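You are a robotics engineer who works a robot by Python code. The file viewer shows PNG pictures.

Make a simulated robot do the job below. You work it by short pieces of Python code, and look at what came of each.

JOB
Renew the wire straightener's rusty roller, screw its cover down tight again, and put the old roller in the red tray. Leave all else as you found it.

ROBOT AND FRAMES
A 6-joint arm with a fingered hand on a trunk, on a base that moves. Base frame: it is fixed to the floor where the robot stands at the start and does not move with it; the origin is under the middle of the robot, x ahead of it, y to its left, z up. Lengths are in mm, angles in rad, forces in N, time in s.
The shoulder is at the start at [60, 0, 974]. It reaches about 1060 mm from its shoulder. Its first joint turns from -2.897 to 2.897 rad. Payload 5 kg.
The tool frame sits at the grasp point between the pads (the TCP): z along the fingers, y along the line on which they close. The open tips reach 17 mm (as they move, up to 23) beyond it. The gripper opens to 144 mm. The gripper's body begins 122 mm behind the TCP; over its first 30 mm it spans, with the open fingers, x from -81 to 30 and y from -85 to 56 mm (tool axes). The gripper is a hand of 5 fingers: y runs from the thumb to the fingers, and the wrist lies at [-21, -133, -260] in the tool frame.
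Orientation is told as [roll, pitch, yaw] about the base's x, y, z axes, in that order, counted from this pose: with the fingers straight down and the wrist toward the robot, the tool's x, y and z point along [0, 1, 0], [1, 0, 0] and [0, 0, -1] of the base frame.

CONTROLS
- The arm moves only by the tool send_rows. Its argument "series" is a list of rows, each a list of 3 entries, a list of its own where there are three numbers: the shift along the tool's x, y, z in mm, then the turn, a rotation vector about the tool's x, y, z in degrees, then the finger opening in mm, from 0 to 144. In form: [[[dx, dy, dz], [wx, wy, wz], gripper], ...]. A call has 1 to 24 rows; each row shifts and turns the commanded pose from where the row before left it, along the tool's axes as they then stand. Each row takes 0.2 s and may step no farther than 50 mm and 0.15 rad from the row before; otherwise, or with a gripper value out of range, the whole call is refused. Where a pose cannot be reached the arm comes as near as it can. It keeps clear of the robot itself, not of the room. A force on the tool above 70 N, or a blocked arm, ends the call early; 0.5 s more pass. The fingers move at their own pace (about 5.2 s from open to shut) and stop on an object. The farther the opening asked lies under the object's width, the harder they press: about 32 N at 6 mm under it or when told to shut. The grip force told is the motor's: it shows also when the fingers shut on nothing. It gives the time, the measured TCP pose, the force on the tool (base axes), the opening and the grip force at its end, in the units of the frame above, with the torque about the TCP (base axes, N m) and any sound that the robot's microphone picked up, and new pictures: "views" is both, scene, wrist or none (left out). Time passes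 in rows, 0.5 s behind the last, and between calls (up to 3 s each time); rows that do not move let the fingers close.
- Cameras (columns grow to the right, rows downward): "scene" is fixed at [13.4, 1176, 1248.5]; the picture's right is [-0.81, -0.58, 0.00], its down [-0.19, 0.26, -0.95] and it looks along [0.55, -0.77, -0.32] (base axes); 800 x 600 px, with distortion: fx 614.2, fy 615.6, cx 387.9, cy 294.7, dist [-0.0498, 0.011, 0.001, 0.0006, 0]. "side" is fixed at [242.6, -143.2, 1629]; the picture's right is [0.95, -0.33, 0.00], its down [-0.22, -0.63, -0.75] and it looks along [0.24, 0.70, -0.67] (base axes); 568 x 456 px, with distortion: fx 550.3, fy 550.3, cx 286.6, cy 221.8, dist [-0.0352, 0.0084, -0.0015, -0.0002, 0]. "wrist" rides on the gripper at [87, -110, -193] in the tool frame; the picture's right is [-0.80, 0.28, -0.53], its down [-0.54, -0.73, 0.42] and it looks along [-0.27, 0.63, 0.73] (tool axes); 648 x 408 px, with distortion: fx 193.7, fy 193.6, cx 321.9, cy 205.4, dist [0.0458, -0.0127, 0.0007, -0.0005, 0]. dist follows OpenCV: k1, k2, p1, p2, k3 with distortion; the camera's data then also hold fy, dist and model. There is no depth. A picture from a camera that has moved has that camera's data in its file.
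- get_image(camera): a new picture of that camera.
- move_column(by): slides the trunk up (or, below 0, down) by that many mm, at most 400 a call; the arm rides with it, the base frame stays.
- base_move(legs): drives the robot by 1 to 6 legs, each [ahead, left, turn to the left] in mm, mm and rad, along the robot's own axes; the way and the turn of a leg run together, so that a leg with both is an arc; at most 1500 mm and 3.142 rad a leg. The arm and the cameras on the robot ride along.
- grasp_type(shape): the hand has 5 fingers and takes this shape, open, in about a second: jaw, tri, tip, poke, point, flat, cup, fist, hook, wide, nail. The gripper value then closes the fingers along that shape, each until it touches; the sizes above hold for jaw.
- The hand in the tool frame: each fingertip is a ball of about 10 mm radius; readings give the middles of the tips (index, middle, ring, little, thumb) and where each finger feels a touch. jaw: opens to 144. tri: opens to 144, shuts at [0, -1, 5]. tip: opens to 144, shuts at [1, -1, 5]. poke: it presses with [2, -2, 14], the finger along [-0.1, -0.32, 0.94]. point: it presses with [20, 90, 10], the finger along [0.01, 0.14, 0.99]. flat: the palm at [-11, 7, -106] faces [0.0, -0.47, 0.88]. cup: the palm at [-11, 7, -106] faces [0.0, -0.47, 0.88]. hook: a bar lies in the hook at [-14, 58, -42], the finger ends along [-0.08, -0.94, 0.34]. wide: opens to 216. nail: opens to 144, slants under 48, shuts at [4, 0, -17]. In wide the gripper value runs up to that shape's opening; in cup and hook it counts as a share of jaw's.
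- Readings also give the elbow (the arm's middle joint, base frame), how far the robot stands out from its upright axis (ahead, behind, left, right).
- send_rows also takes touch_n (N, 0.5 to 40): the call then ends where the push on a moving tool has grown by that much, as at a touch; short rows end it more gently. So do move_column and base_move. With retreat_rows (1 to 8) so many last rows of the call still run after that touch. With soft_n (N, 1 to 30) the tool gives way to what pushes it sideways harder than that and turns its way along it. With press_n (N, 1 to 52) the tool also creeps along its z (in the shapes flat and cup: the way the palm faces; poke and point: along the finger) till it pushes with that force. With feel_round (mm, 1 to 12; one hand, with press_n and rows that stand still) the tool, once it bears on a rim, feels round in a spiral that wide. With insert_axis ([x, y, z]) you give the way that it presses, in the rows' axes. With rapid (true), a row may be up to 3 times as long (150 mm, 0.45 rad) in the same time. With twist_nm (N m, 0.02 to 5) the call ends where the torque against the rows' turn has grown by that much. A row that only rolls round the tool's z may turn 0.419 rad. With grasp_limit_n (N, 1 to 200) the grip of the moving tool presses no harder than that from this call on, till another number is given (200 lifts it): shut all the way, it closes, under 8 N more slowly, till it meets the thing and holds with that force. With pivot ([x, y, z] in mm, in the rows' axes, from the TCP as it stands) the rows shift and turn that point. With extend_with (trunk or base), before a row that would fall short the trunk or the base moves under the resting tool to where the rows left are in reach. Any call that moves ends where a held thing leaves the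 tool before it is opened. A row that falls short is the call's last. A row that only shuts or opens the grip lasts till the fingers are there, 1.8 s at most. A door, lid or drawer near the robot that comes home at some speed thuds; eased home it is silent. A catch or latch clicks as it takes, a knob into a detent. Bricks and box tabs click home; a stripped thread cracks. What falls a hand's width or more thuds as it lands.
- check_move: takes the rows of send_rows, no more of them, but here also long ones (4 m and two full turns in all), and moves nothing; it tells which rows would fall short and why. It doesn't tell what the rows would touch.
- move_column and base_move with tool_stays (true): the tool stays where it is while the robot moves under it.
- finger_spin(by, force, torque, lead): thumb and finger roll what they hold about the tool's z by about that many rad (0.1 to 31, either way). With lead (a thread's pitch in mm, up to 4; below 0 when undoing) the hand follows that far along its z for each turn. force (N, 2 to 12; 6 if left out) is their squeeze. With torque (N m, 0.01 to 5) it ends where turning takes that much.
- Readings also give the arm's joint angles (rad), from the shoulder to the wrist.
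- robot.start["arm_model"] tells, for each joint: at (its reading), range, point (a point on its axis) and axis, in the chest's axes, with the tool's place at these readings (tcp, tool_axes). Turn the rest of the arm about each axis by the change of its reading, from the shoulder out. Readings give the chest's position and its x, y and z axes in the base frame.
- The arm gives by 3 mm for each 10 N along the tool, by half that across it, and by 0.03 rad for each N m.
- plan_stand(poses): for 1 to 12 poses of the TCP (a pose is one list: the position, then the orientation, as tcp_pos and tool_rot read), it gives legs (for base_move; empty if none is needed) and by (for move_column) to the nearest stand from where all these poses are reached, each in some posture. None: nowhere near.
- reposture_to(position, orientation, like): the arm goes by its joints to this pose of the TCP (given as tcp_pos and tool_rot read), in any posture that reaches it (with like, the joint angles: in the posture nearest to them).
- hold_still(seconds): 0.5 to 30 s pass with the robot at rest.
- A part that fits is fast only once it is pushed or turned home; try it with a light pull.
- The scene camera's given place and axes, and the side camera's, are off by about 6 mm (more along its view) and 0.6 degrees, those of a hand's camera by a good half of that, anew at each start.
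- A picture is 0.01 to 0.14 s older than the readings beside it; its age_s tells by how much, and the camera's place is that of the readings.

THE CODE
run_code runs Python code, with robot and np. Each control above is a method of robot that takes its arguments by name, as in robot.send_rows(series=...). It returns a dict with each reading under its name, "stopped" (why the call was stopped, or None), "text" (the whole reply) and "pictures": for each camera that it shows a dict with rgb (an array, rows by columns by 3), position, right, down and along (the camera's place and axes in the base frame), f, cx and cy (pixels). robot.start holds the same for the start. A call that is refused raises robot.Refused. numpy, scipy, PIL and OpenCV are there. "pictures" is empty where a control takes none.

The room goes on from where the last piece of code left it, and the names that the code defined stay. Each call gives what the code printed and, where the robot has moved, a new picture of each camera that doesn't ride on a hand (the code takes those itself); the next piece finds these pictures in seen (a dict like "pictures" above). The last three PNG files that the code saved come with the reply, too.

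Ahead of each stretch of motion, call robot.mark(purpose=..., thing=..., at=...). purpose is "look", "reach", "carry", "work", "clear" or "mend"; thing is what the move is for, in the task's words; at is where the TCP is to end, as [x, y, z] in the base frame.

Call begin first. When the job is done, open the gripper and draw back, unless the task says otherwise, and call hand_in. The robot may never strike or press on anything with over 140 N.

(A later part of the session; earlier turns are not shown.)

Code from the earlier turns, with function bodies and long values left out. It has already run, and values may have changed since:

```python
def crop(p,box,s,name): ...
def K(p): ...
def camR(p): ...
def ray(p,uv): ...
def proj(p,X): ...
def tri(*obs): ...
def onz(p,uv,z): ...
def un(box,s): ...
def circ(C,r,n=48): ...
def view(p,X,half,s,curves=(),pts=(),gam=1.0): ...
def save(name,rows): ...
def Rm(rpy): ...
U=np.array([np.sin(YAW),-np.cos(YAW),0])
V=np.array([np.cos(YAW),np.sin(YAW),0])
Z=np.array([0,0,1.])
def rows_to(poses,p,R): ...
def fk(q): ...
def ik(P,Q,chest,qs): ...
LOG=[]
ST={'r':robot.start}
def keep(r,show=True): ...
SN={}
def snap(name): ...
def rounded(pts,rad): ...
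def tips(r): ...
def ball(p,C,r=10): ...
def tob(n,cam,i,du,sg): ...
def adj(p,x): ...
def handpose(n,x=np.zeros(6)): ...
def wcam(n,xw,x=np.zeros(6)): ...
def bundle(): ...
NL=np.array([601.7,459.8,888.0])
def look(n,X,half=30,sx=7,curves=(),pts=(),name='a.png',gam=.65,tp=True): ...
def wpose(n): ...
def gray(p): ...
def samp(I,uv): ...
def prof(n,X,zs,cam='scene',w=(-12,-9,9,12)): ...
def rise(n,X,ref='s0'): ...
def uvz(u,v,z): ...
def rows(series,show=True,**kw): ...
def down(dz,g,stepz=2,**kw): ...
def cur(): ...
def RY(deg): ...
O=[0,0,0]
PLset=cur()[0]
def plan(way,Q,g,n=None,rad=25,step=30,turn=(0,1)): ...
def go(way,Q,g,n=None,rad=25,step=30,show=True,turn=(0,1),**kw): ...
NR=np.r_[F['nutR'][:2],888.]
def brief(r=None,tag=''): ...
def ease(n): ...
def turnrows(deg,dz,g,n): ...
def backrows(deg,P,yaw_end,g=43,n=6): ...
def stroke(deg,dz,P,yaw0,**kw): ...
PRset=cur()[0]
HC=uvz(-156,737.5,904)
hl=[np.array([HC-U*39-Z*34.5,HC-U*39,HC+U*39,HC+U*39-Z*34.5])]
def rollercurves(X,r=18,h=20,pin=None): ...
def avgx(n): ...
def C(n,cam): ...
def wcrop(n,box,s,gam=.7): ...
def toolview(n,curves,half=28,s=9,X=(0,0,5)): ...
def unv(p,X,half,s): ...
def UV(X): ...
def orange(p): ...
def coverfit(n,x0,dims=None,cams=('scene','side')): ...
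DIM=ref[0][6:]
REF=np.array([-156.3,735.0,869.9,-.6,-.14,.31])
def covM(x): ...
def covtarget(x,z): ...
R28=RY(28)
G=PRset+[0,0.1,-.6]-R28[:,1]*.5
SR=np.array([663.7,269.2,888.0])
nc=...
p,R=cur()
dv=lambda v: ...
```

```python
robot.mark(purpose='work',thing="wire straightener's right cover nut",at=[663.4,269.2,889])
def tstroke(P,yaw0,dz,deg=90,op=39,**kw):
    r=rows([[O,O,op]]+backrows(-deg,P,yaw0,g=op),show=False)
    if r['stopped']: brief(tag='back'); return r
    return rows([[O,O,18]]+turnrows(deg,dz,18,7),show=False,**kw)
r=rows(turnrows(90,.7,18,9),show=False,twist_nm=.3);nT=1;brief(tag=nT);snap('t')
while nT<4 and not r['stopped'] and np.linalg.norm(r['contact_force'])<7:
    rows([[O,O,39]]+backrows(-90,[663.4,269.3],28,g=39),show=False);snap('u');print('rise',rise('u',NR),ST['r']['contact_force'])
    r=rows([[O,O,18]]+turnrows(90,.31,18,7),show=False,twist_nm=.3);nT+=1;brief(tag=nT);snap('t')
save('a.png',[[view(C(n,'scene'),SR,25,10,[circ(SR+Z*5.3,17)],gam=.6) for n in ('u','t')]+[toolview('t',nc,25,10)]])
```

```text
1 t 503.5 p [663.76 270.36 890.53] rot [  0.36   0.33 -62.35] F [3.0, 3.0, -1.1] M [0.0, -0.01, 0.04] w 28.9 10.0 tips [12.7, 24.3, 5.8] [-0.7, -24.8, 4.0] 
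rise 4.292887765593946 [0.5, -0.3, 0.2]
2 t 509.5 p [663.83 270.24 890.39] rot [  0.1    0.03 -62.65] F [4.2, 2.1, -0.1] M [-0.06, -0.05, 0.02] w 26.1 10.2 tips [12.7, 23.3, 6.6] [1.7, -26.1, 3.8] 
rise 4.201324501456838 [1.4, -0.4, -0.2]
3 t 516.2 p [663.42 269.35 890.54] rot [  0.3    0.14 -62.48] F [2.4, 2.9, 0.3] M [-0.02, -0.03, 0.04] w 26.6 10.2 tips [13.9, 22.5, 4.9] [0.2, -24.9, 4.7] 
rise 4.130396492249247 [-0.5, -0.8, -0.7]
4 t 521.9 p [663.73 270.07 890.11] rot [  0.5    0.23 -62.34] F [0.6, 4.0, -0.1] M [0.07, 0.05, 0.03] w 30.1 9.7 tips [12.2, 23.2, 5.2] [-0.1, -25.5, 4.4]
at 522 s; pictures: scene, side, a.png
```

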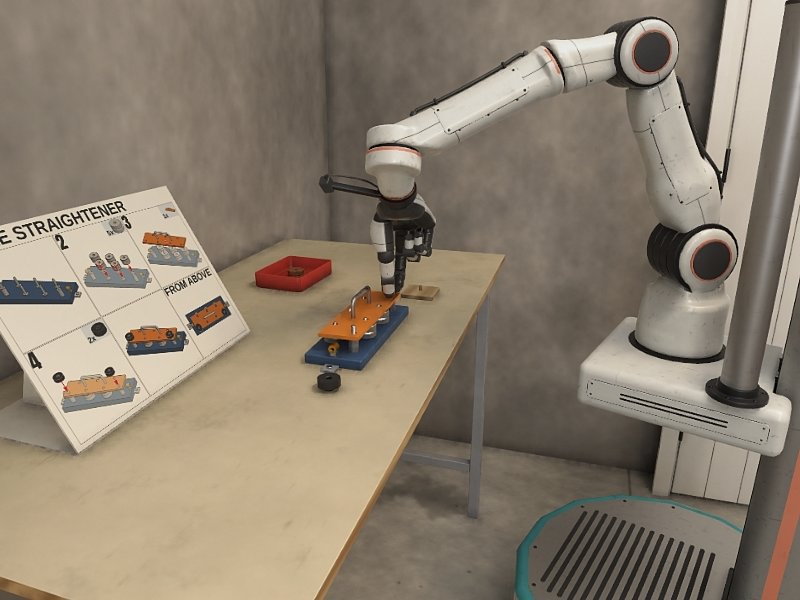

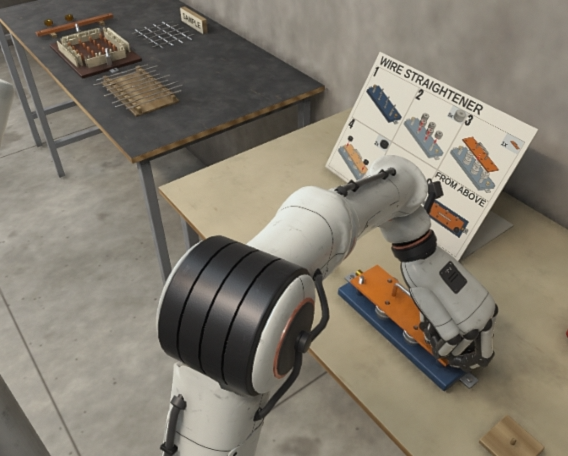

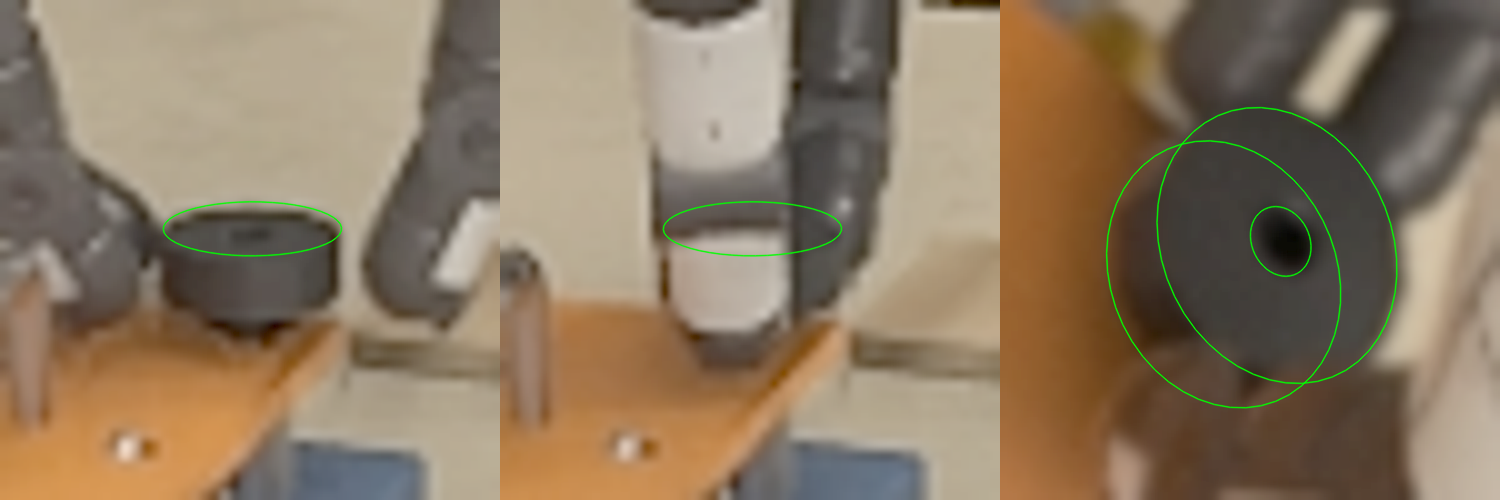

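```python
def back(P,yaw0,deg=90,op=39,shift=(0,0,0)):
    ser=backrows(-deg,P,yaw0,g=op);p,R=cur();ser[0][0]=(R.T@np.array(shift,float)).tolist()
    return rows([[O,O,op]]+ser,show=False)
first=True
while nT<20:
    z=cur()[0][2]
    rb=back([663.9,269.8],28,shift=(.3*first,.3*first,.31 if z<889.3 else .1));first=False;snap('u');print('rise',round(rise('u',NR),2),rb['contact_force'])
    if rb['stopped']: break
    r=rows([[O,O,18]]+turnrows(90,.31,18,7 if nT<14 else 10),show=False,twist_nm=.15);nT+=1;brief(tag=nT);snap('t')
    if r['stopped'] or np.linalg.norm(r['contact_force'])>8: break
save('a.png',[[view(C(n,'scene'),SR,25,10,[circ(SR,17)],gam=.6) for n in ('s0','u','t')]])
```

```text
rise 3.74 [-0.3, 0.0, 0.7]
5 t 527.8 p [664.56 270.34 889.83] rot [ -0.05   0.06 -61.97] F [0.5, 3.9, 0.1] M [0.03, 0.01, 0.02] w 29.2 10.1 tips [11.9, 23.6, 4.5] [-0.2, -24.7, 3.7] 
rise 3.44 [-0.5, -0.5, -0.1]
6 t 533.4 p [664.63 269.06 889.32] rot [ -0.38  -0.05 -62.26] F [3.4, 1.3, 0.3] M [-0.01, 0.0, 0.01] w 26.3 10.0 tips [13.9, 22.1, 6.0] [1.7, -24.8, 3.7] 
rise 2.74 [-0.7, 0.1, -0.1]
7 t 538.9 p [664.09 269.87 889.49] rot [ -0.22  -0.14 -61.92] F [3.3, 2.3, 0.4] M [0.02, 0.0, 0.06] w 26.6 9.5 tips [13.4, 22.1, 5.3] [0.4, -24.9, 4.7] 
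rise 2.49 [-0.4, 0.4, -0.8]
8 t 544.7 p [662.96 270.18 888.57] rot [ -0.15   0.07 -61.87] F [1.1, 3.1, -0.4] M [0.02, 0.01, 0.0] w 29.2 10.4 tips [12.4, 22.3, 4.5] [-0.3, -24.4, 4.5] 
rise 2.31 [0.4, -0.1, 0.5]
9 t 550.2 p [663.54 270.07 889.72] rot [ -0.28  -0.06 -61.79] F [-0.2, 3.6, 1.7] M [0.05, 0.0, 0.01] w 28.9 10.4 tips [11.8, 23.6, 4.5] [1.2, -25.1, 3.6] 
rise 2.22 [-0.7, 0.4, 0.5]
10 t 556.3 p [662.98 269.51 888.14] rot [ -0.1   -0.09 -62.33] F [2.2, 4.9, -0.6] M [0.09, 0.02, 0.03] w 27.3 10.3 tips [13.4, 23.2, 5.3] [1.1, -24.6, 4.3] 
rise 1.93 [0.1, 0.3, -0.7]
11 t 562.7 p [663.89 270.62 888.07] rot [ -0.03   0.02 -61.97] F [-0.4, 4.0, 1.6] M [0.03, 0.0, 0.02] w 27.8 10.2 tips [12.0, 24.6, 5.7] [0.2, -24.6, 4.3] 
rise 1.49 [-0.6, 1.4, 0.4]
12 t 569.2 p [663.38 269.44 889.41] rot [ -0.01  -0.16 -62.07] F [0.7, 4.2, 0.1] M [0.01, -0.01, 0.02] w 27.4 10.1 tips [11.1, 23.9, 5.4] [0.5, -25.2, 3.3] 
rise 0.81 [0.3, -0.3, -0.3]
13 t 574.9 p [663.81 270.49 888.21] rot [ -0.03  -0.15 -62.14] F [0.8, 3.3, -0.5] M [0.02, 0.0, 0.01] w 26.0 10.2 tips [13.4, 22.9, 5.9] [0.9, -25.4, 3.7] 
rise 0.6 [-0.3, 0.2, -0.4]
14 t 580.9 p [663.25 269.13 888.61] rot [ -0.15  -0.34 -62.  ] F [0.5, 4.8, -0.2] M [0.0, 0.02, 0.01] w 27.6 10.0 tips [12.4, 23.8, 5.2] [-0.7, -24.8, 3.7] 
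rise 0.53 [-0.5, 0.3, 0.6]
15 t 587.7 p [663.13 270.92 888.22] rot [ -0.44   0.17 -61.91] F [0.4, 2.5, 0.4] M [0.03, -0.05, 0.01] w 29.2 10.4 tips [12.5, 23.6, 5.3] [-0.3, -23.8, 3.9] 
rise 0.3 [-0.6, -0.4, 0.6]
16 t 593.6 p [662.74 270.12 888.65] rot [ -0.49  -0.06 -62.03] F [2.3, 4.2, -0.3] M [-0.01, 0.0, 0.02] w 29.0 10.1 tips [13.6, 23.8, 5.9] [0.0, -25.0, 3.6] 
rise 0.17 [-1.5, -0.1, -0.2]
17 t 600.2 p [662.79 269.94 889.  ] rot [ -0.45  -0.09 -61.73] F [-0.8, 2.4, 0.4] M [0.03, 0.0, 0.13] w 30.1 10.0 tips [11.3, 23.4, 4.9] [-2.2, -25.4, 4.2] 
rise 0.03 [-0.2, 0.1, 0.6]
18 t 606.3 p [662.18 270.06 890.66] rot [ -0.14  -0.23 -56.75] F [-1.8, 2.4, -0.8] M [-0.01, 0.01, 0.15] w 31.9 9.9 tips [12.8, 24.4, 5.5] [-0.1, -24.8, 3.0] stopped in row 11: the torque grew by the amount asked; the commanded pose is now the measured one
at 606 s; pictures: scene, side, a.png
```

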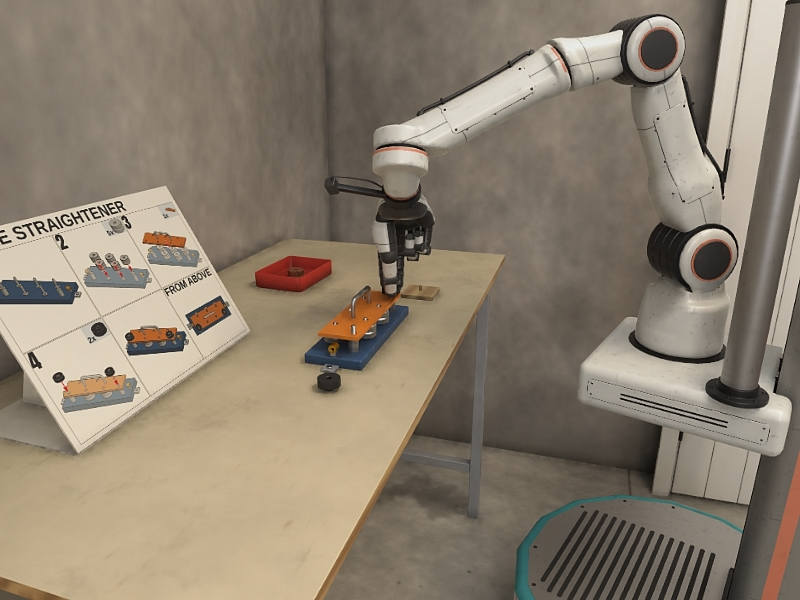

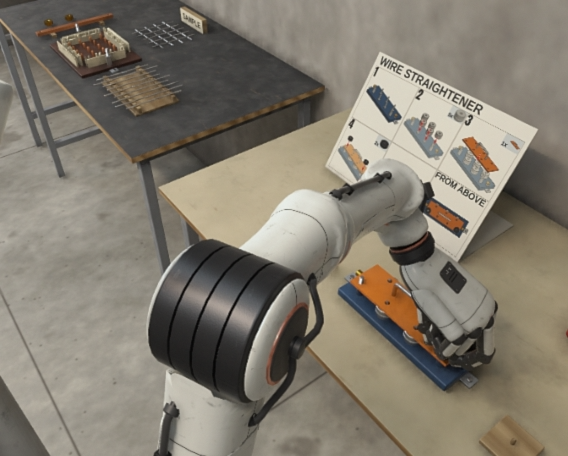

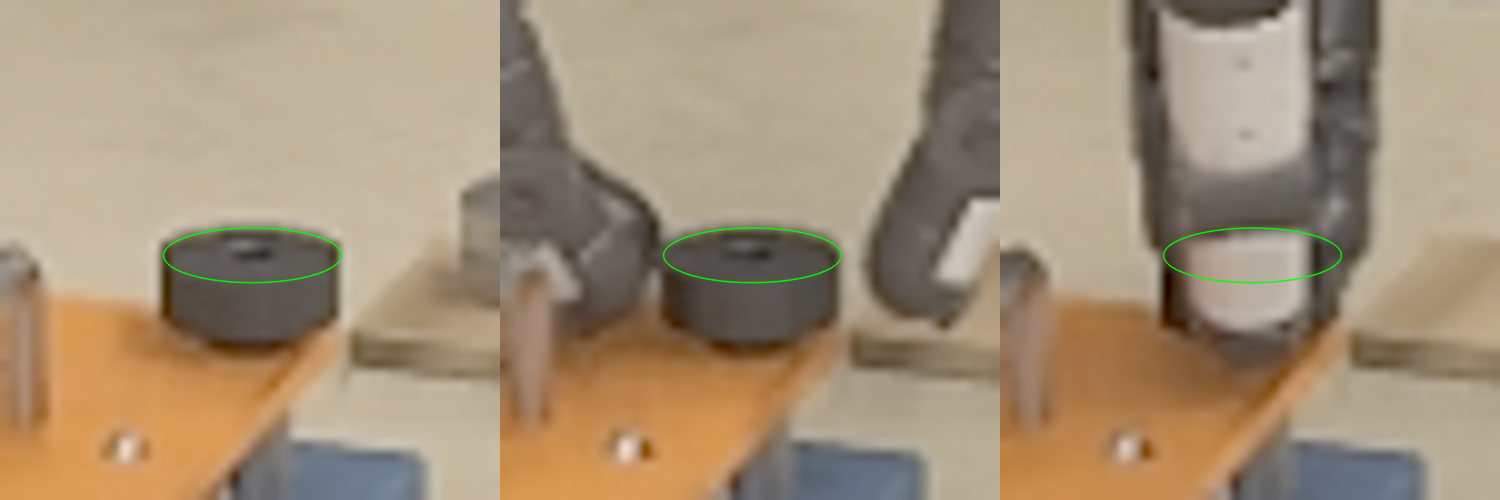

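```python
print(ST['r']['text']);print(LOG[-3]['text'])
save('a.png',[[toolview(n,nc,25,10) for n in ('u','t')]])
```

```text
clock: 606.3
tcp_pos: [661.8, 270.0, 890.0]
tool_rot: [-0.001, -0.004, -0.99]
contact_force: [-1.8, 2.4, -0.8]
moment: [-0.01, 0.01, 0.15]
grip_width: 31.9
grip_force: 9.9
shape: tri
fingertips: [[12.8, 24.4, 5.5], [-12.6, 23.4, 4.7], [-35.2, -6.3, -93.0], [-52.4, -8.3, -99.6], [-0.1, -24.8, 3.0]]
touch: [[8.3, 17.6, 5.4], [-8.9, 16.3, 5.1], -, -, [1.1, -15.5, 4.9]]
joint angles: [-0.742, 0.278, 0.0, 1.768, -1.119, 1.534, 1.538]
elbow: [287.3, 113.9, 1302.8]
joints allow a turn about the tool's z of: [2.443, -1.222]
trunk travel left (down, up): [-383.0, 207.0]
robot x, y, heading: [129.6, 19.7, 0.001]
stands out: [593.0, 319.0, 420.0, 319.0]
chest position: [129.0, 21.4, 974.0]
chest axes: [[1.0, 0.0, -0.0007], [0.0, 1.0, -0.0014], [0.0007, 0.0014, 1.0]]
stopped in row 11: the torque grew by the amount asked; the commanded pose is now the measured one
clock: 600.2
tcp_pos: [662.8, 270.3, 888.6]
tool_rot: [-0.007, -0.001, -1.078]
contact_force: [-0.8, 2.4, 0.4]
moment: [0.03, 0.0, 0.13]
grip_width: 30.1
grip_force: 10.0
shape: tri
fingertips: [[11.3, 23.4, 4.9], [-13.5, 23.5, 5.0], [-36.5, -6.9, -93.0], [-53.1, -8.1, -100.5], [-2.2, -25.4, 4.2]]
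touch: [[9.6, 16.4, 5.4], [-6.2, 16.6, 5.0], -, -, [1.3, -16.8, 4.3]]
joint angles: [-0.738, 0.311, 0.0, 1.724, -1.121, 1.607, 1.559]
elbow: [294.8, 114.7, 1298.5]
joints allow a turn about the tool's z of: [2.269, -1.222]
trunk travel left (down, up): [-383.0, 207.0]
robot x, y, heading: [129.6, 19.7, 0.001]
stands out: [589.0, 319.0, 425.0, 319.0]
chest position: [128.9, 21.4, 974.0]
chest axes: [[1.0, 0.0001, -0.0006], [-0.0001, 1.0, -0.0015], [0.0006, 0.0015, 1.0]]
at 606 s; pictures: a.png
```

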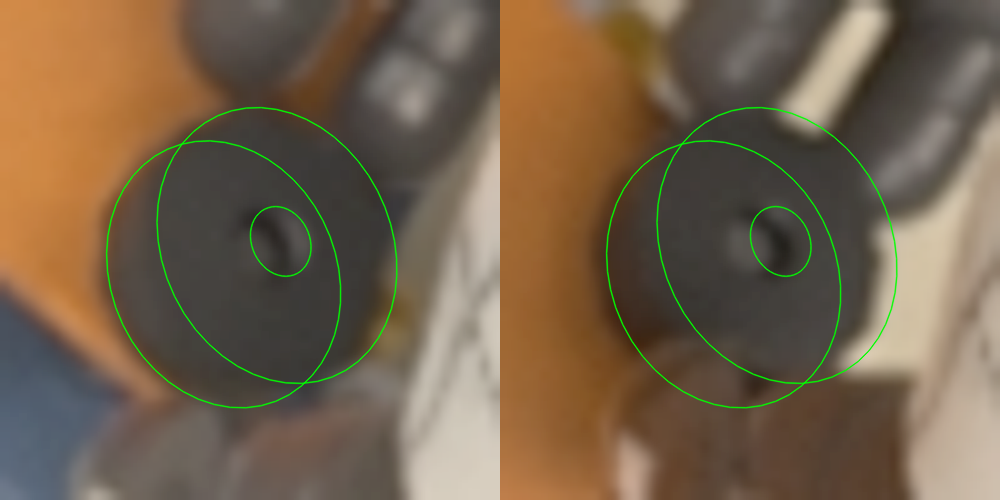

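```python
rows([[O,O,39]],show=False)
go([[663.6,269.5,888.5]],RY(-10),39,n=7,show=False);brief()
rows([[O,O,18]]*3,grasp_limit_n=26,show=False);brief();snap('v0')
r=rows([[O,[0,0,2],18]]*22,twist_nm=.3,show=False);brief();snap('v1');print(r['text'])
save('a.png',[[toolview(n,[],25,10) for n in ('v0','v1')]])
```

```text
t 609.5 p [663.48 269.73 888.64] rot [ 0.01  0.16 -9.88] F [0.3, -0.3, -0.5] M [-0.03, 0.01, -0.01] w 38.3 0.2 tips [13.6, 28.4, 6.0] [0.4, -30.8, 4.6] 
 t 611.2 p [664.21 269.86 888.37] rot [  0.12   0.04 -10.17] F [-0.85, 0.51, 0.03] M [0.0, -0.01, -0.05] w 27.2 25.8 tips [12.4, 22.2, 5.9] [-0.7, -24.5, 4.4] 
 t 614.0 p [664.32 271.11 888.34] rot [  0.15  -0.07 -24.93] F [-1.4, 2.8, 0.2] M [0.03, 0.01, 0.33] w 25.8 25.8 tips [12.7, 20.6, 4.4] [-3.6, -24.8, 3.8] stopped in row 9: the torque grew by the amount asked; the commanded pose is now the measured one
clock: 614.0
tcp_pos: [664.9, 271.7, 887.9]
tool_rot: [0.002, -0.001, -0.434]
contact_force: [-1.4, 2.8, 0.2]
moment: [0.03, 0.01, 0.33]
grip_width: 25.8
grip_force: 25.8
shape: tri
fingertips: [[12.7, 20.6, 4.4], [-13.6, 23.1, 4.6], [-35.8, -5.8, -93.4], [-51.5, -7.8, -100.6], [-3.6, -24.8, 3.8]]
touch: [[8.5, 14.3, 4.8], [-9.7, 16.5, 4.3], -, -, [-3.1, -17.7, 3.8]]
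joint angles: [-0.693, 0.096, 0.0, 2.004, -1.052, 1.042, 1.307]
elbow: [243.7, 66.6, 1320.9]
joints allow a turn about the tool's z of: [2.967, -0.698]
trunk travel left (down, up): [-383.0, 207.0]
robot x, y, heading: [129.6, 19.6, 0.001]
stands out: [606.0, 319.0, 402.0, 319.0]
chest position: [128.8, 21.2, 974.0]
chest axes: [[1.0, 0.0, -0.0005], [0.0, 1.0, -0.0013], [0.0005, 0.0013, 1.0]]
stopped in row 9: the torque grew by the amount asked; the commanded pose is now the measured one
at 614 s; pictures: scene, side, a.png
```

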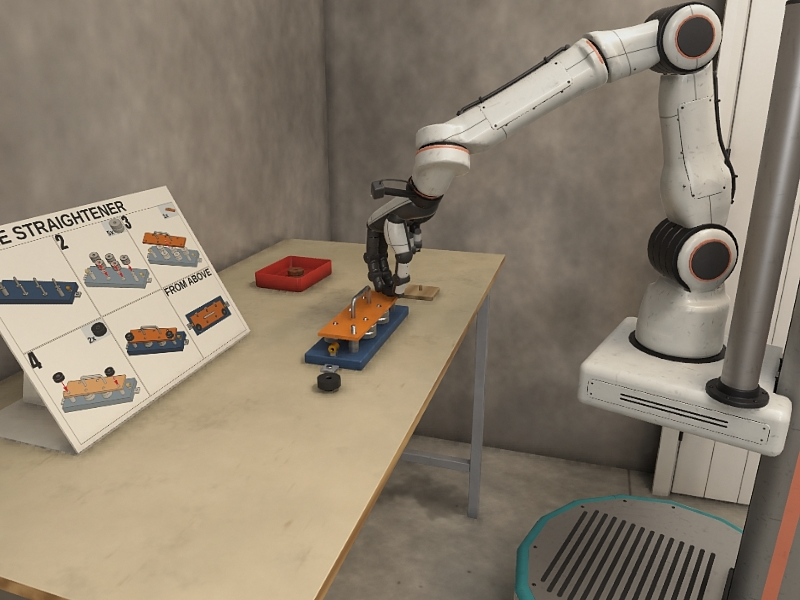

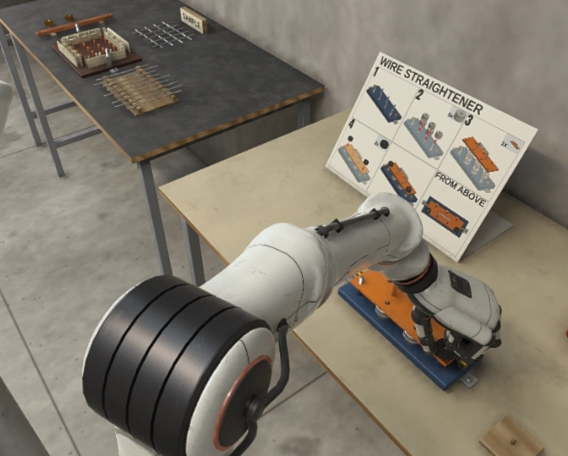

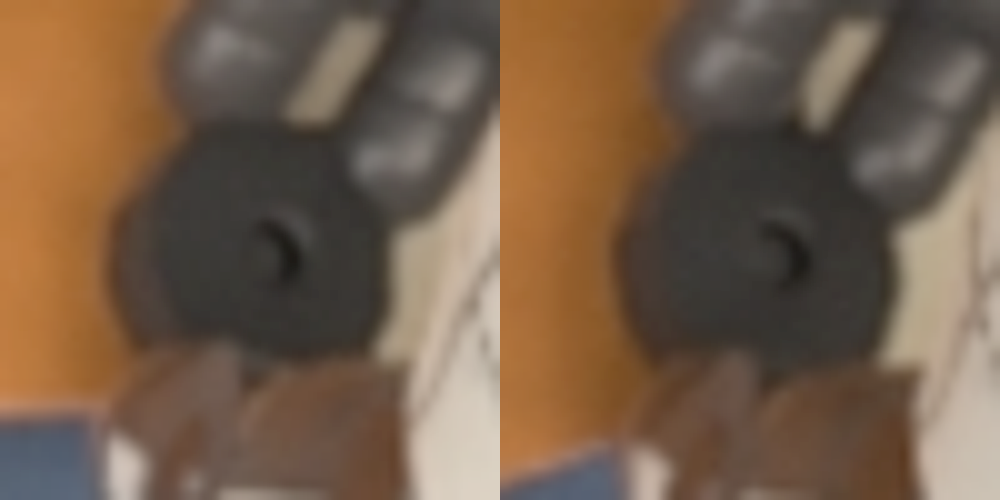

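```python
p,_=cur()
robot.mark(purpose='clear',thing="wire straightener's right cover nut",at=p.tolist())
rows([[O,O,41]],show=False);brief()
NLt=PLset-V*.8;G=NLt+Z*.4-R28[:,1]*.4
robot.mark(purpose='reach',thing="wire straightener's left cover nut",at=G.tolist())
p,_=cur()
go([np.r_[p[:2],946],np.r_[G[:2],944],G+Z*26],R28,42,n=21,rad=24,turn=(.2,.9),show=False);brief();snap('s50')
print(rise('s50',NR))
look('s50',NLt,25,10,[circ(NLt,17),circ(NLt,4)])
```

```text
t 615.5 p [664.55 270.94 888.44] rot [  0.17  -0.15 -25.47] F [-0.43, 0.69, -0.41] M [-0.01, -0.02, 0.01] w 42.8 0.2 tips [12.1, 29.2, 5.5] [-1.1, -32.7, 3.9] 
 t 620.1 p [569.18 558.41 866.3 ] rot [ 0.07  0.16 27.71] F [0.4, 0.4, 0.2] M [0.01, -0.01, 0.02] w 44.1 0.0 tips [11.3, 31.7, 4.8] [-0.4, -31.4, 3.9] 
-0.03333423683670844
at 620 s; pictures: scene, side, a.png
```

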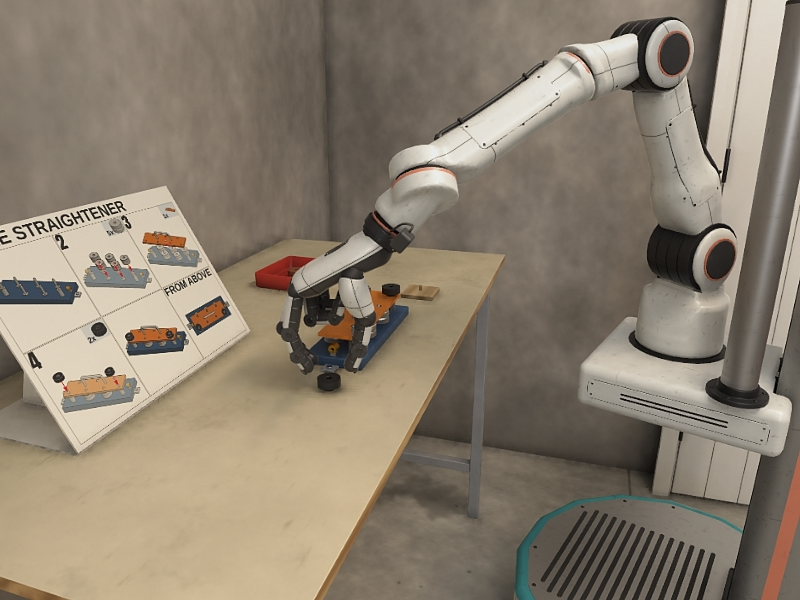

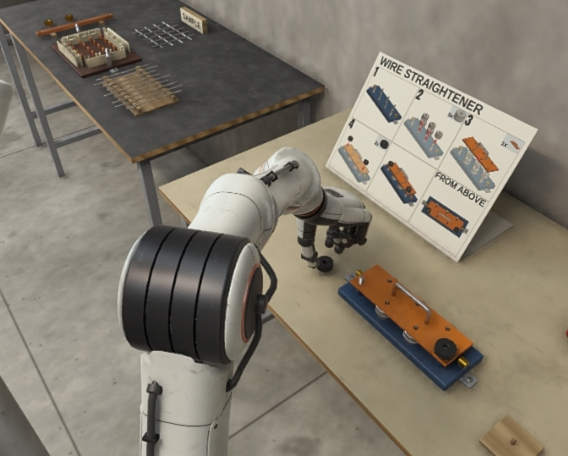

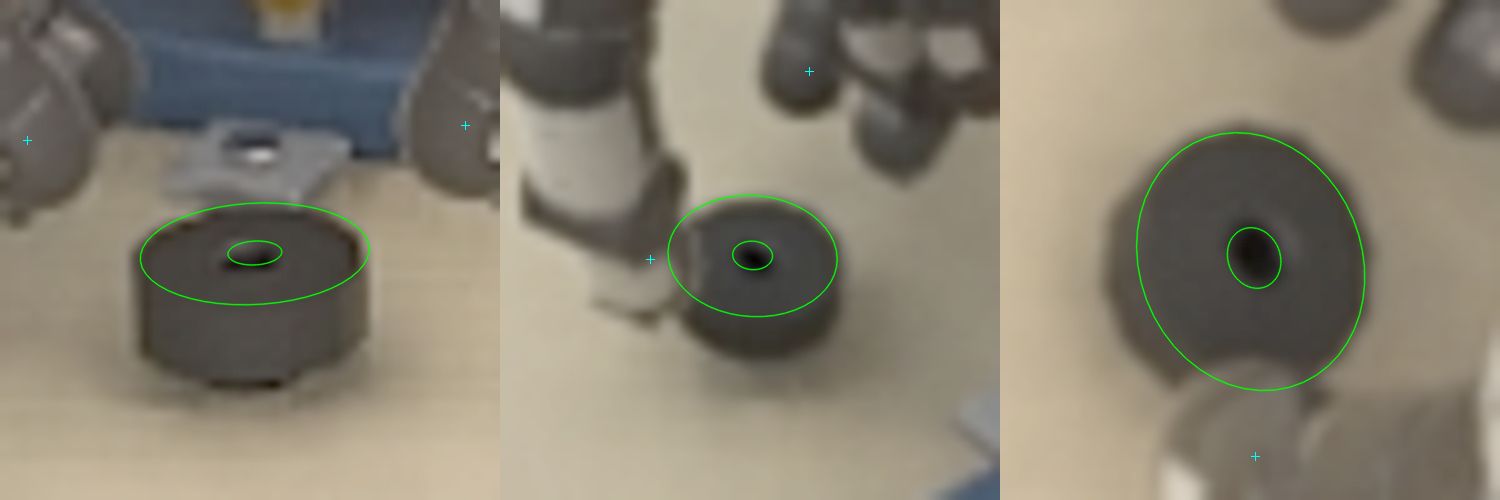

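```python
G=G+V*.7+U*.2
go([G],R28,40,n=5,touch_n=4,show=False);brief()
SL=np.array([602.7,459.8,888.0])
if not ST['r']['stopped']:
    rows([[O,O,18]]*2,grasp_limit_n=10,show=False);brief();print(ST['r']['fingertips'],ST['r'].get('touch'));snap('s51')
    if ST['r']['grip_force']>7 and ST['r']['grip_width']>23:
        H=SL-R28[:,1]*.3
        robot.mark(purpose='carry',thing="wire straightener's left cover nut",at=(H+Z*5).tolist())
        p,_=cur()
        go([np.r_[p[:2],926],np.r_[H[:2],926],np.r_[H[:2],909]],R28,18,n=15,rad=18,show=False);brief();snap('s52')
        save('a.png',[[toolview(n,nc) for n in ('s8','s51','s52')]])
        look('s52',SL+Z*5,25,10,[circ(SL+Z*20.5,17),circ(SL+Z*7.5,17),circ(SL-Z*4,4),circ(SL-Z*18,4)],name='b.png')
```

```text
t 621.7 p [569.17 559.62 839.44] rot [ 0.09 -0.24 28.16] F [0.4, 0.0, -0.1] M [-0.04, 0.0, 0.0] w 40.0 0.0 tips [12.2, 29.5, 5.8] [-1.0, -30.5, 3.7] 
 t 623.2 p [569.2  559.68 839.72] rot [ 0.1  -0.26 28.15] F [-0.14, -0.19, 0.28] M [0.0, -0.05, -0.01] w 30.3 10.2 tips [13.0, 23.1, 5.2] [-0.2, -26.5, 4.3] 
[[13.0, 23.1, 5.2], [-13.0, 22.7, 5.1], [-35.8, -9.4, -89.4], [-52.2, -8.6, -97.5], [-0.2, -26.5, 4.3]] [[7.8, 15.7, 4.8], [-10.1, 16.0, 5.2], None, None, [0.5, -16.5, 4.4]]
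 t 626.6 p [603.54 459.11 910.4 ] rot [ 0.02  0.15 28.21] F [0.6, -0.3, -0.1] M [0.04, 0.02, 0.01] w 30.3 10.2 tips [13.0, 23.1, 5.2] [-0.2, -26.5, 4.3]
at 627 s; pictures: scene, side, a.png, b.png
```

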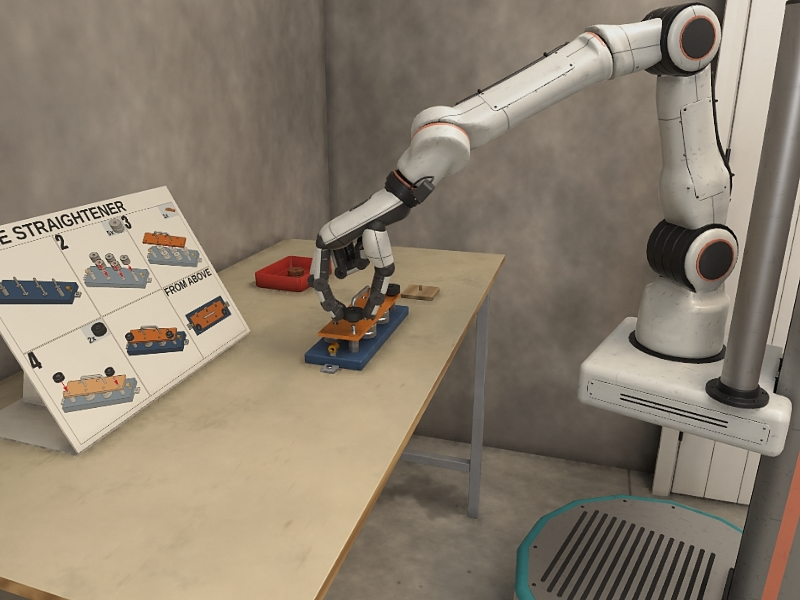

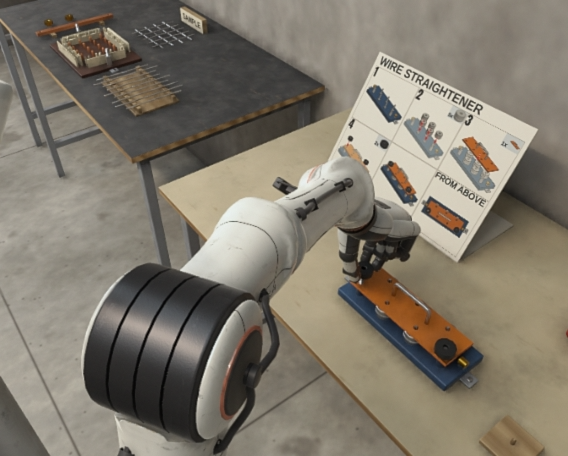

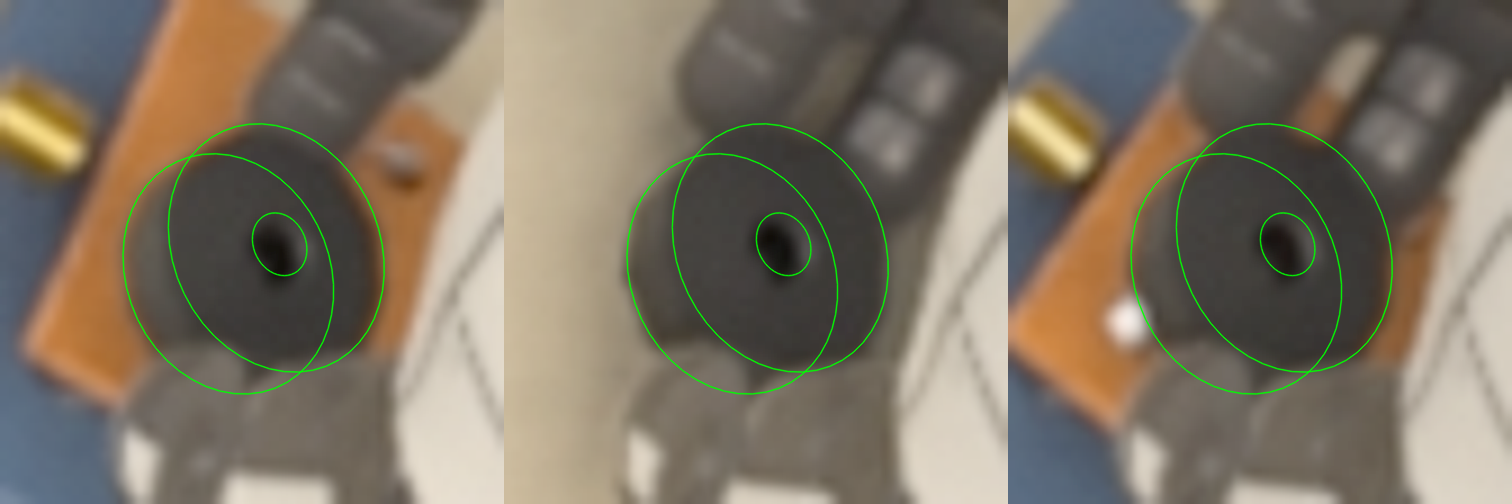

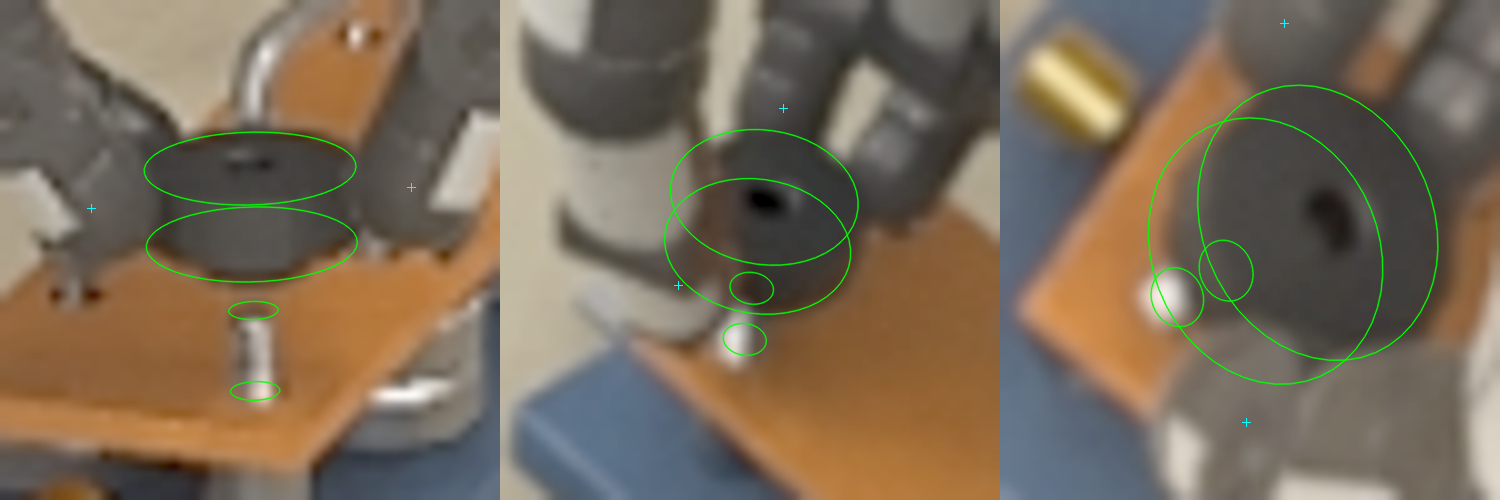

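```python
p,R=cur();dv=lambda v:(R.T@np.array(v,float)).tolist()
rows([[dv([-.45,.55,-2]),O,18]]*2+[[dv([0,0,-1.5]),O,18]]*13,touch_n=3,show=False);brief();snap('s53')
print(rise('s53',NL))
save('a.png',[[view(C(n,'scene'),SL,25,10,[circ(SL+Z*5.3,17)],gam=.6) for n in ('s7_1','s53')]+[toolview('s53',nc,25,10)]])
print(robot.check_move(series=turnrows(90,0,18,7))['text'])
```

```text
t 629.7 p [602.53 459.97 893.6 ] rot [-0.    0.11 28.22] F [-0.9, 1.5, 1.0] M [0.01, -0.06, 0.05] w 30.3 10.1 tips [13.0, 23.1, 5.2] [-0.2, -26.5, 4.3] stopped in row 13: the force on the tool changed by as much as was asked; the commanded pose now lies on the row's line, as far along as the tool got
5.1956937090672
every row is in reach
fingertips at the last pose, as now bent (base frame): [[625.0, 446.0, 888.0], [603.0, 433.0, 888.0], [568.0, 450.0, 986.0], [553.0, 442.0, 994.0], [590.0, 483.0, 889.0]]
at 630 s; pictures: scene, side, a.png
```

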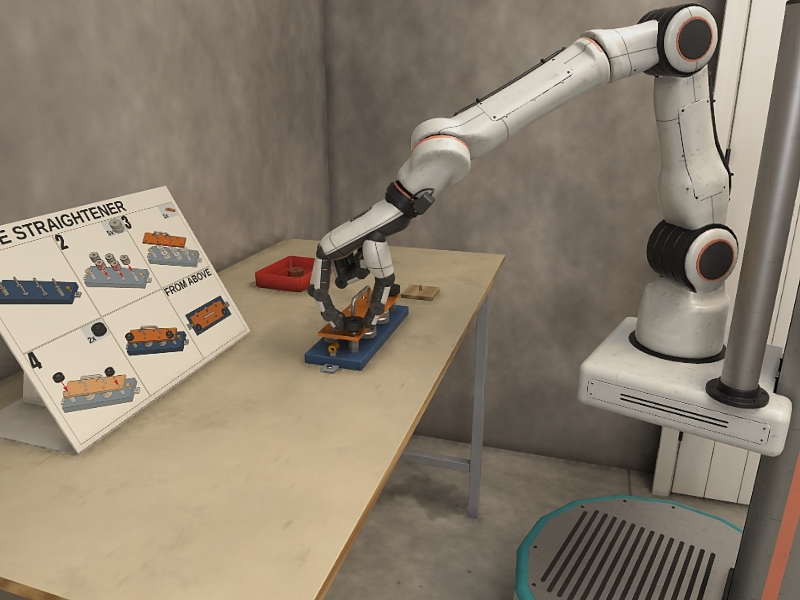

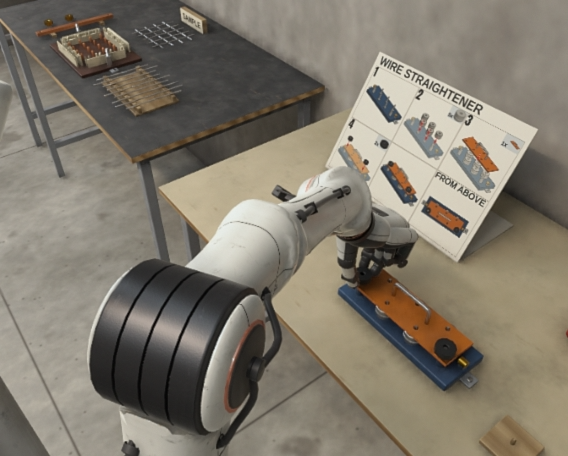

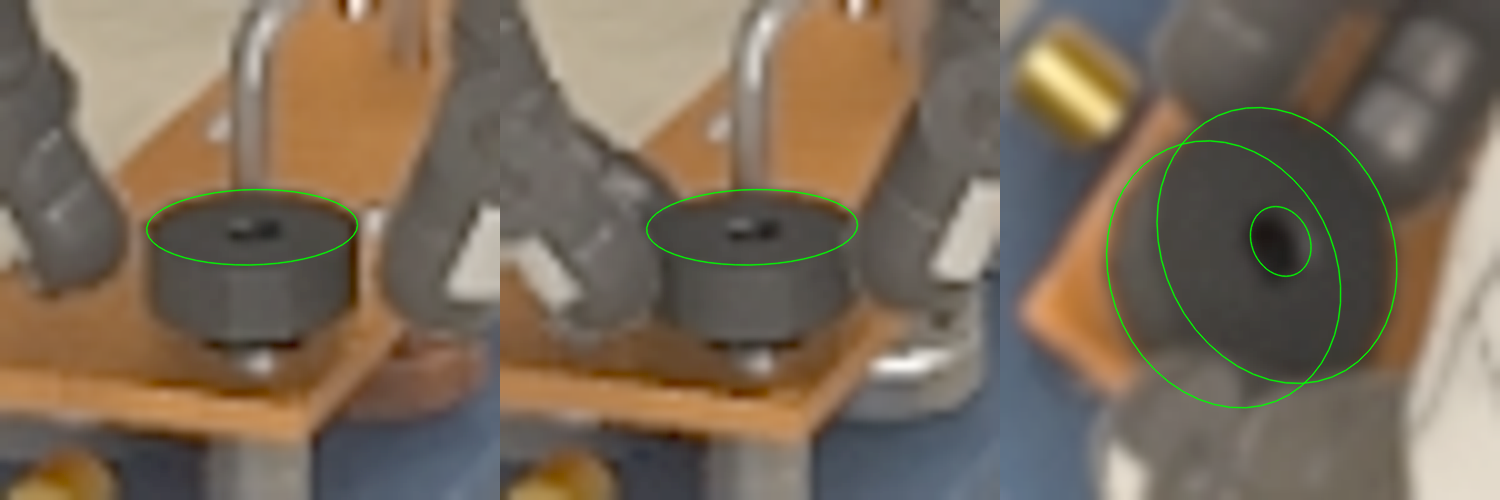

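```python
P,R=handpose('u',avgx('u'));print(P)
# outline of the handle as it would lie in the index finger's plane on the left stud
rr=np.sqrt(61.3**2-12**2)
hc=[[12,rr,18]]+[[12,rr+12-12*np.cos(t),-8-12*np.sin(t)] for t in np.linspace(0,np.pi/2,8)]+[[12,rr+40,-20]]
save('a.png',[[view(C('u','scene'),P+R@[0,25,-10],35,10,[P+np.array(hc)@R.T],[tips(SN['u']['r'])[0]],gam=.6),view(C('s0','side'),HC-U*39-Z*15,35,10,hl)]])
```

```text
[663.01 268.28 890.39]
at 630 s; pictures: a.png
```

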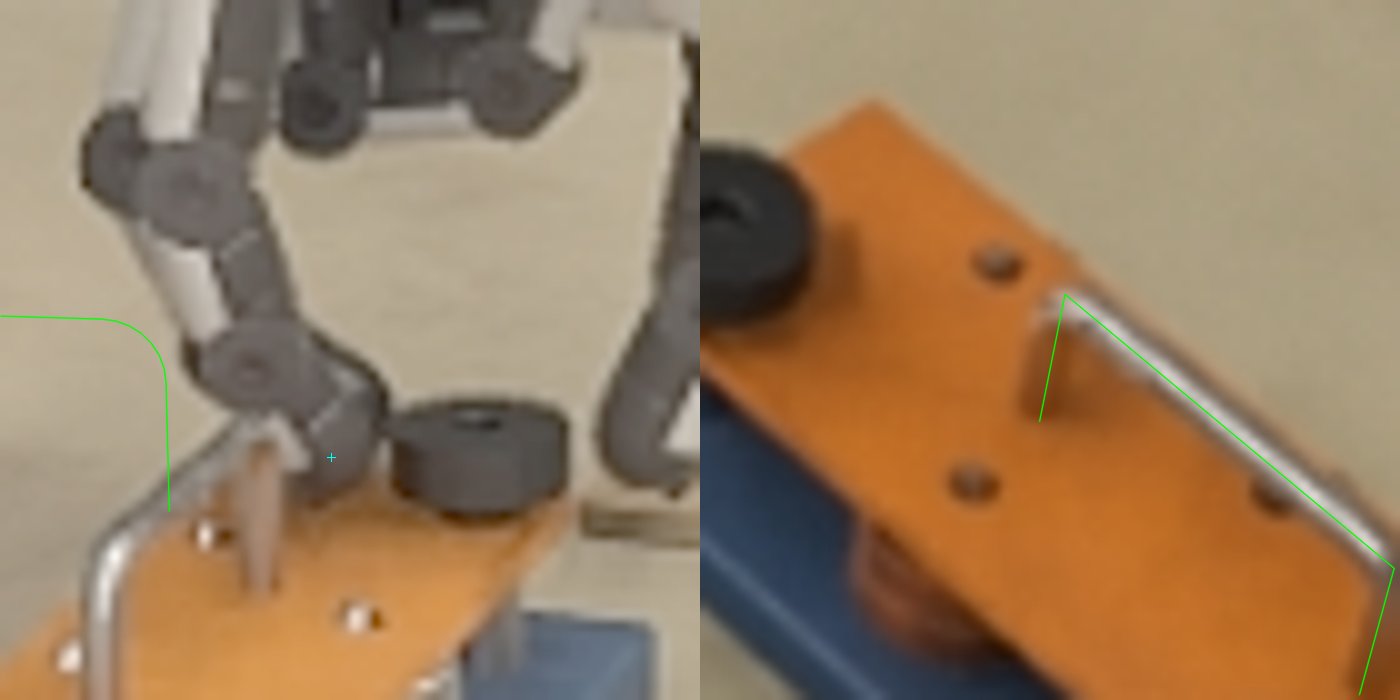

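```python
print([l for l in ST['r']['text'].split('\n') if 'joint' in l])
print(robot.check_move(series=[[O,[0,0,-5],39]]*10)['text'])
q=np.array(ST['r']['joint angles'])
for y in range(28,80,10): q,e=ik(SL,RY(y),np.array([129.5,21.5,973.8]),q);print(y,q)
print(SN['s13']['r']['joint angles'],SN['s44']['r']['joint angles'])
```

```text
['joint angles: [-0.86, 0.148, 0.0, 1.925, -0.613, 0.581, 0.565]', "joints allow a turn about the tool's z of: [2.269, -0.175]"]
every row is in reach
fingertips at the last pose, as now bent (base frame): [[594.0, 485.0, 888.0], [619.0, 481.0, 888.0], [635.0, 446.0, 986.0], [651.0, 441.0, 994.0], [597.0, 434.0, 889.0]]
28 [-0.87  0.16  0.    1.93 -0.64  0.57  0.6 ]
38 [-0.82  0.15  0.    1.94 -0.35  0.49  0.21]
48 [-0.77  0.16  0.    1.93 -0.02  0.48 -0.27]
58 [-0.72  0.18  0.    1.9   0.26  0.54 -0.73]
68 [-0.68  0.21  0.    1.86  0.41  0.65 -1.09]
78 [-0.64  0.26  0.    1.81  0.47  0.79 -1.37]
[-0.428, -0.021, 0.0, 2.14, -0.014, 0.436, -0.248] [-0.232, 0.246, 0.0, 1.951, 0.361, 0.408, -0.75]
at 630 s; pictures: scene, side
```

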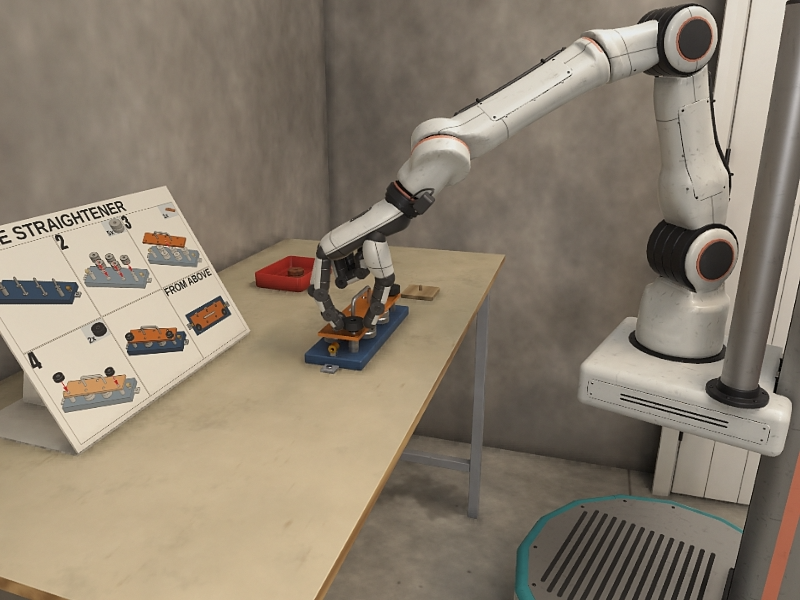

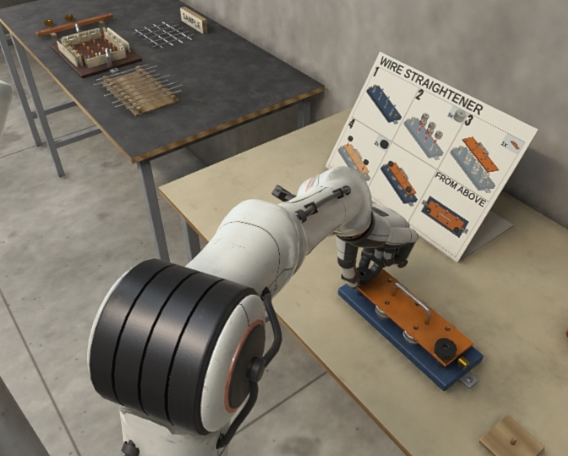

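```python
robot.mark(purpose='work',thing="wire straightener's left cover nut",at=[602.6,459.9,888.7])
r=rows(turnrows(48,.4,18,6),show=False,twist_nm=.2);tot=48;brief(tag=tot)
def lstroke(dz,n=8,shift=(0,0,0),**kw):
    ser=backrows(-78,[602.6,460.0],58,g=39,n=7);p,R=cur();ser[0][0]=(R.T@np.array(shift,float)).tolist()
    rb=rows([[O,O,39]]+ser,show=False);snap('u');print('rise',round(rise('u',NL),2),cur()[0],rb['contact_force'],rb.get('touch'))
    if rb['stopped']: return rb
    return rows([[O,O,18]]+turnrows(78,dz,18,n),show=False,**kw)
for i in range(3):
    if r['stopped'] or np.linalg.norm(r['contact_force'])>7: break
    r=lstroke(.35,twist_nm=.2);tot+=78;brief(tag=tot)
snap('t')
save('a.png',[[view(C(n,'scene'),SL,36,7,[circ(SL+Z*5.3,17)],gam=.6) for n in ('u','t')]+[toolview('t',nc,63,4)]])
```

```text
48 t 631.2 p [602.78 459.98 893.57] rot [  0.26  -0.11 -19.95] F [-0.1, 2.7, -0.2] M [0.02, -0.02, 0.06] w 30.3 10.1 tips [13.0, 23.1, 5.2] [-1.5, -25.4, 2.9] 
rise 5.03 [601.93 460.38 893.95] [-0.1, -0.7, 0.3] None
126 t 637.3 p [602.2  460.35 892.75] rot [  0.08  -0.4  -20.17] F [1.4, 1.9, -0.6] M [-0.02, 0.03, 0.02] w 29.7 9.8 tips [12.6, 22.6, 4.7] [0.8, -24.2, 3.9] 
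rise 4.89 [602.61 460.3  892.39] [-0.7, -0.3, -0.2] None
204 t 643.2 p [601.91 460.3  892.2 ] rot [ -0.06   0.08 -20.07] F [-1.5, 1.2, -0.7] M [-0.02, -0.04, 0.01] w 31.7 10.0 tips [13.0, 24.8, 5.2] [1.0, -25.4, 4.1] 
rise 4.66 [603.17 459.74 892.11] [1.0, -0.3, 0.2] None
282 t 649.3 p [601.91 459.65 891.27] rot [ -0.08   0.19 -20.04] F [-1.1, 1.4, -0.8] M [0.02, -0.02, 0.0] w 30.6 7.0 tips [11.5, 24.9, 5.0] [0.5, -24.9, 3.8]
at 649 s; pictures: scene, side, a.png
```

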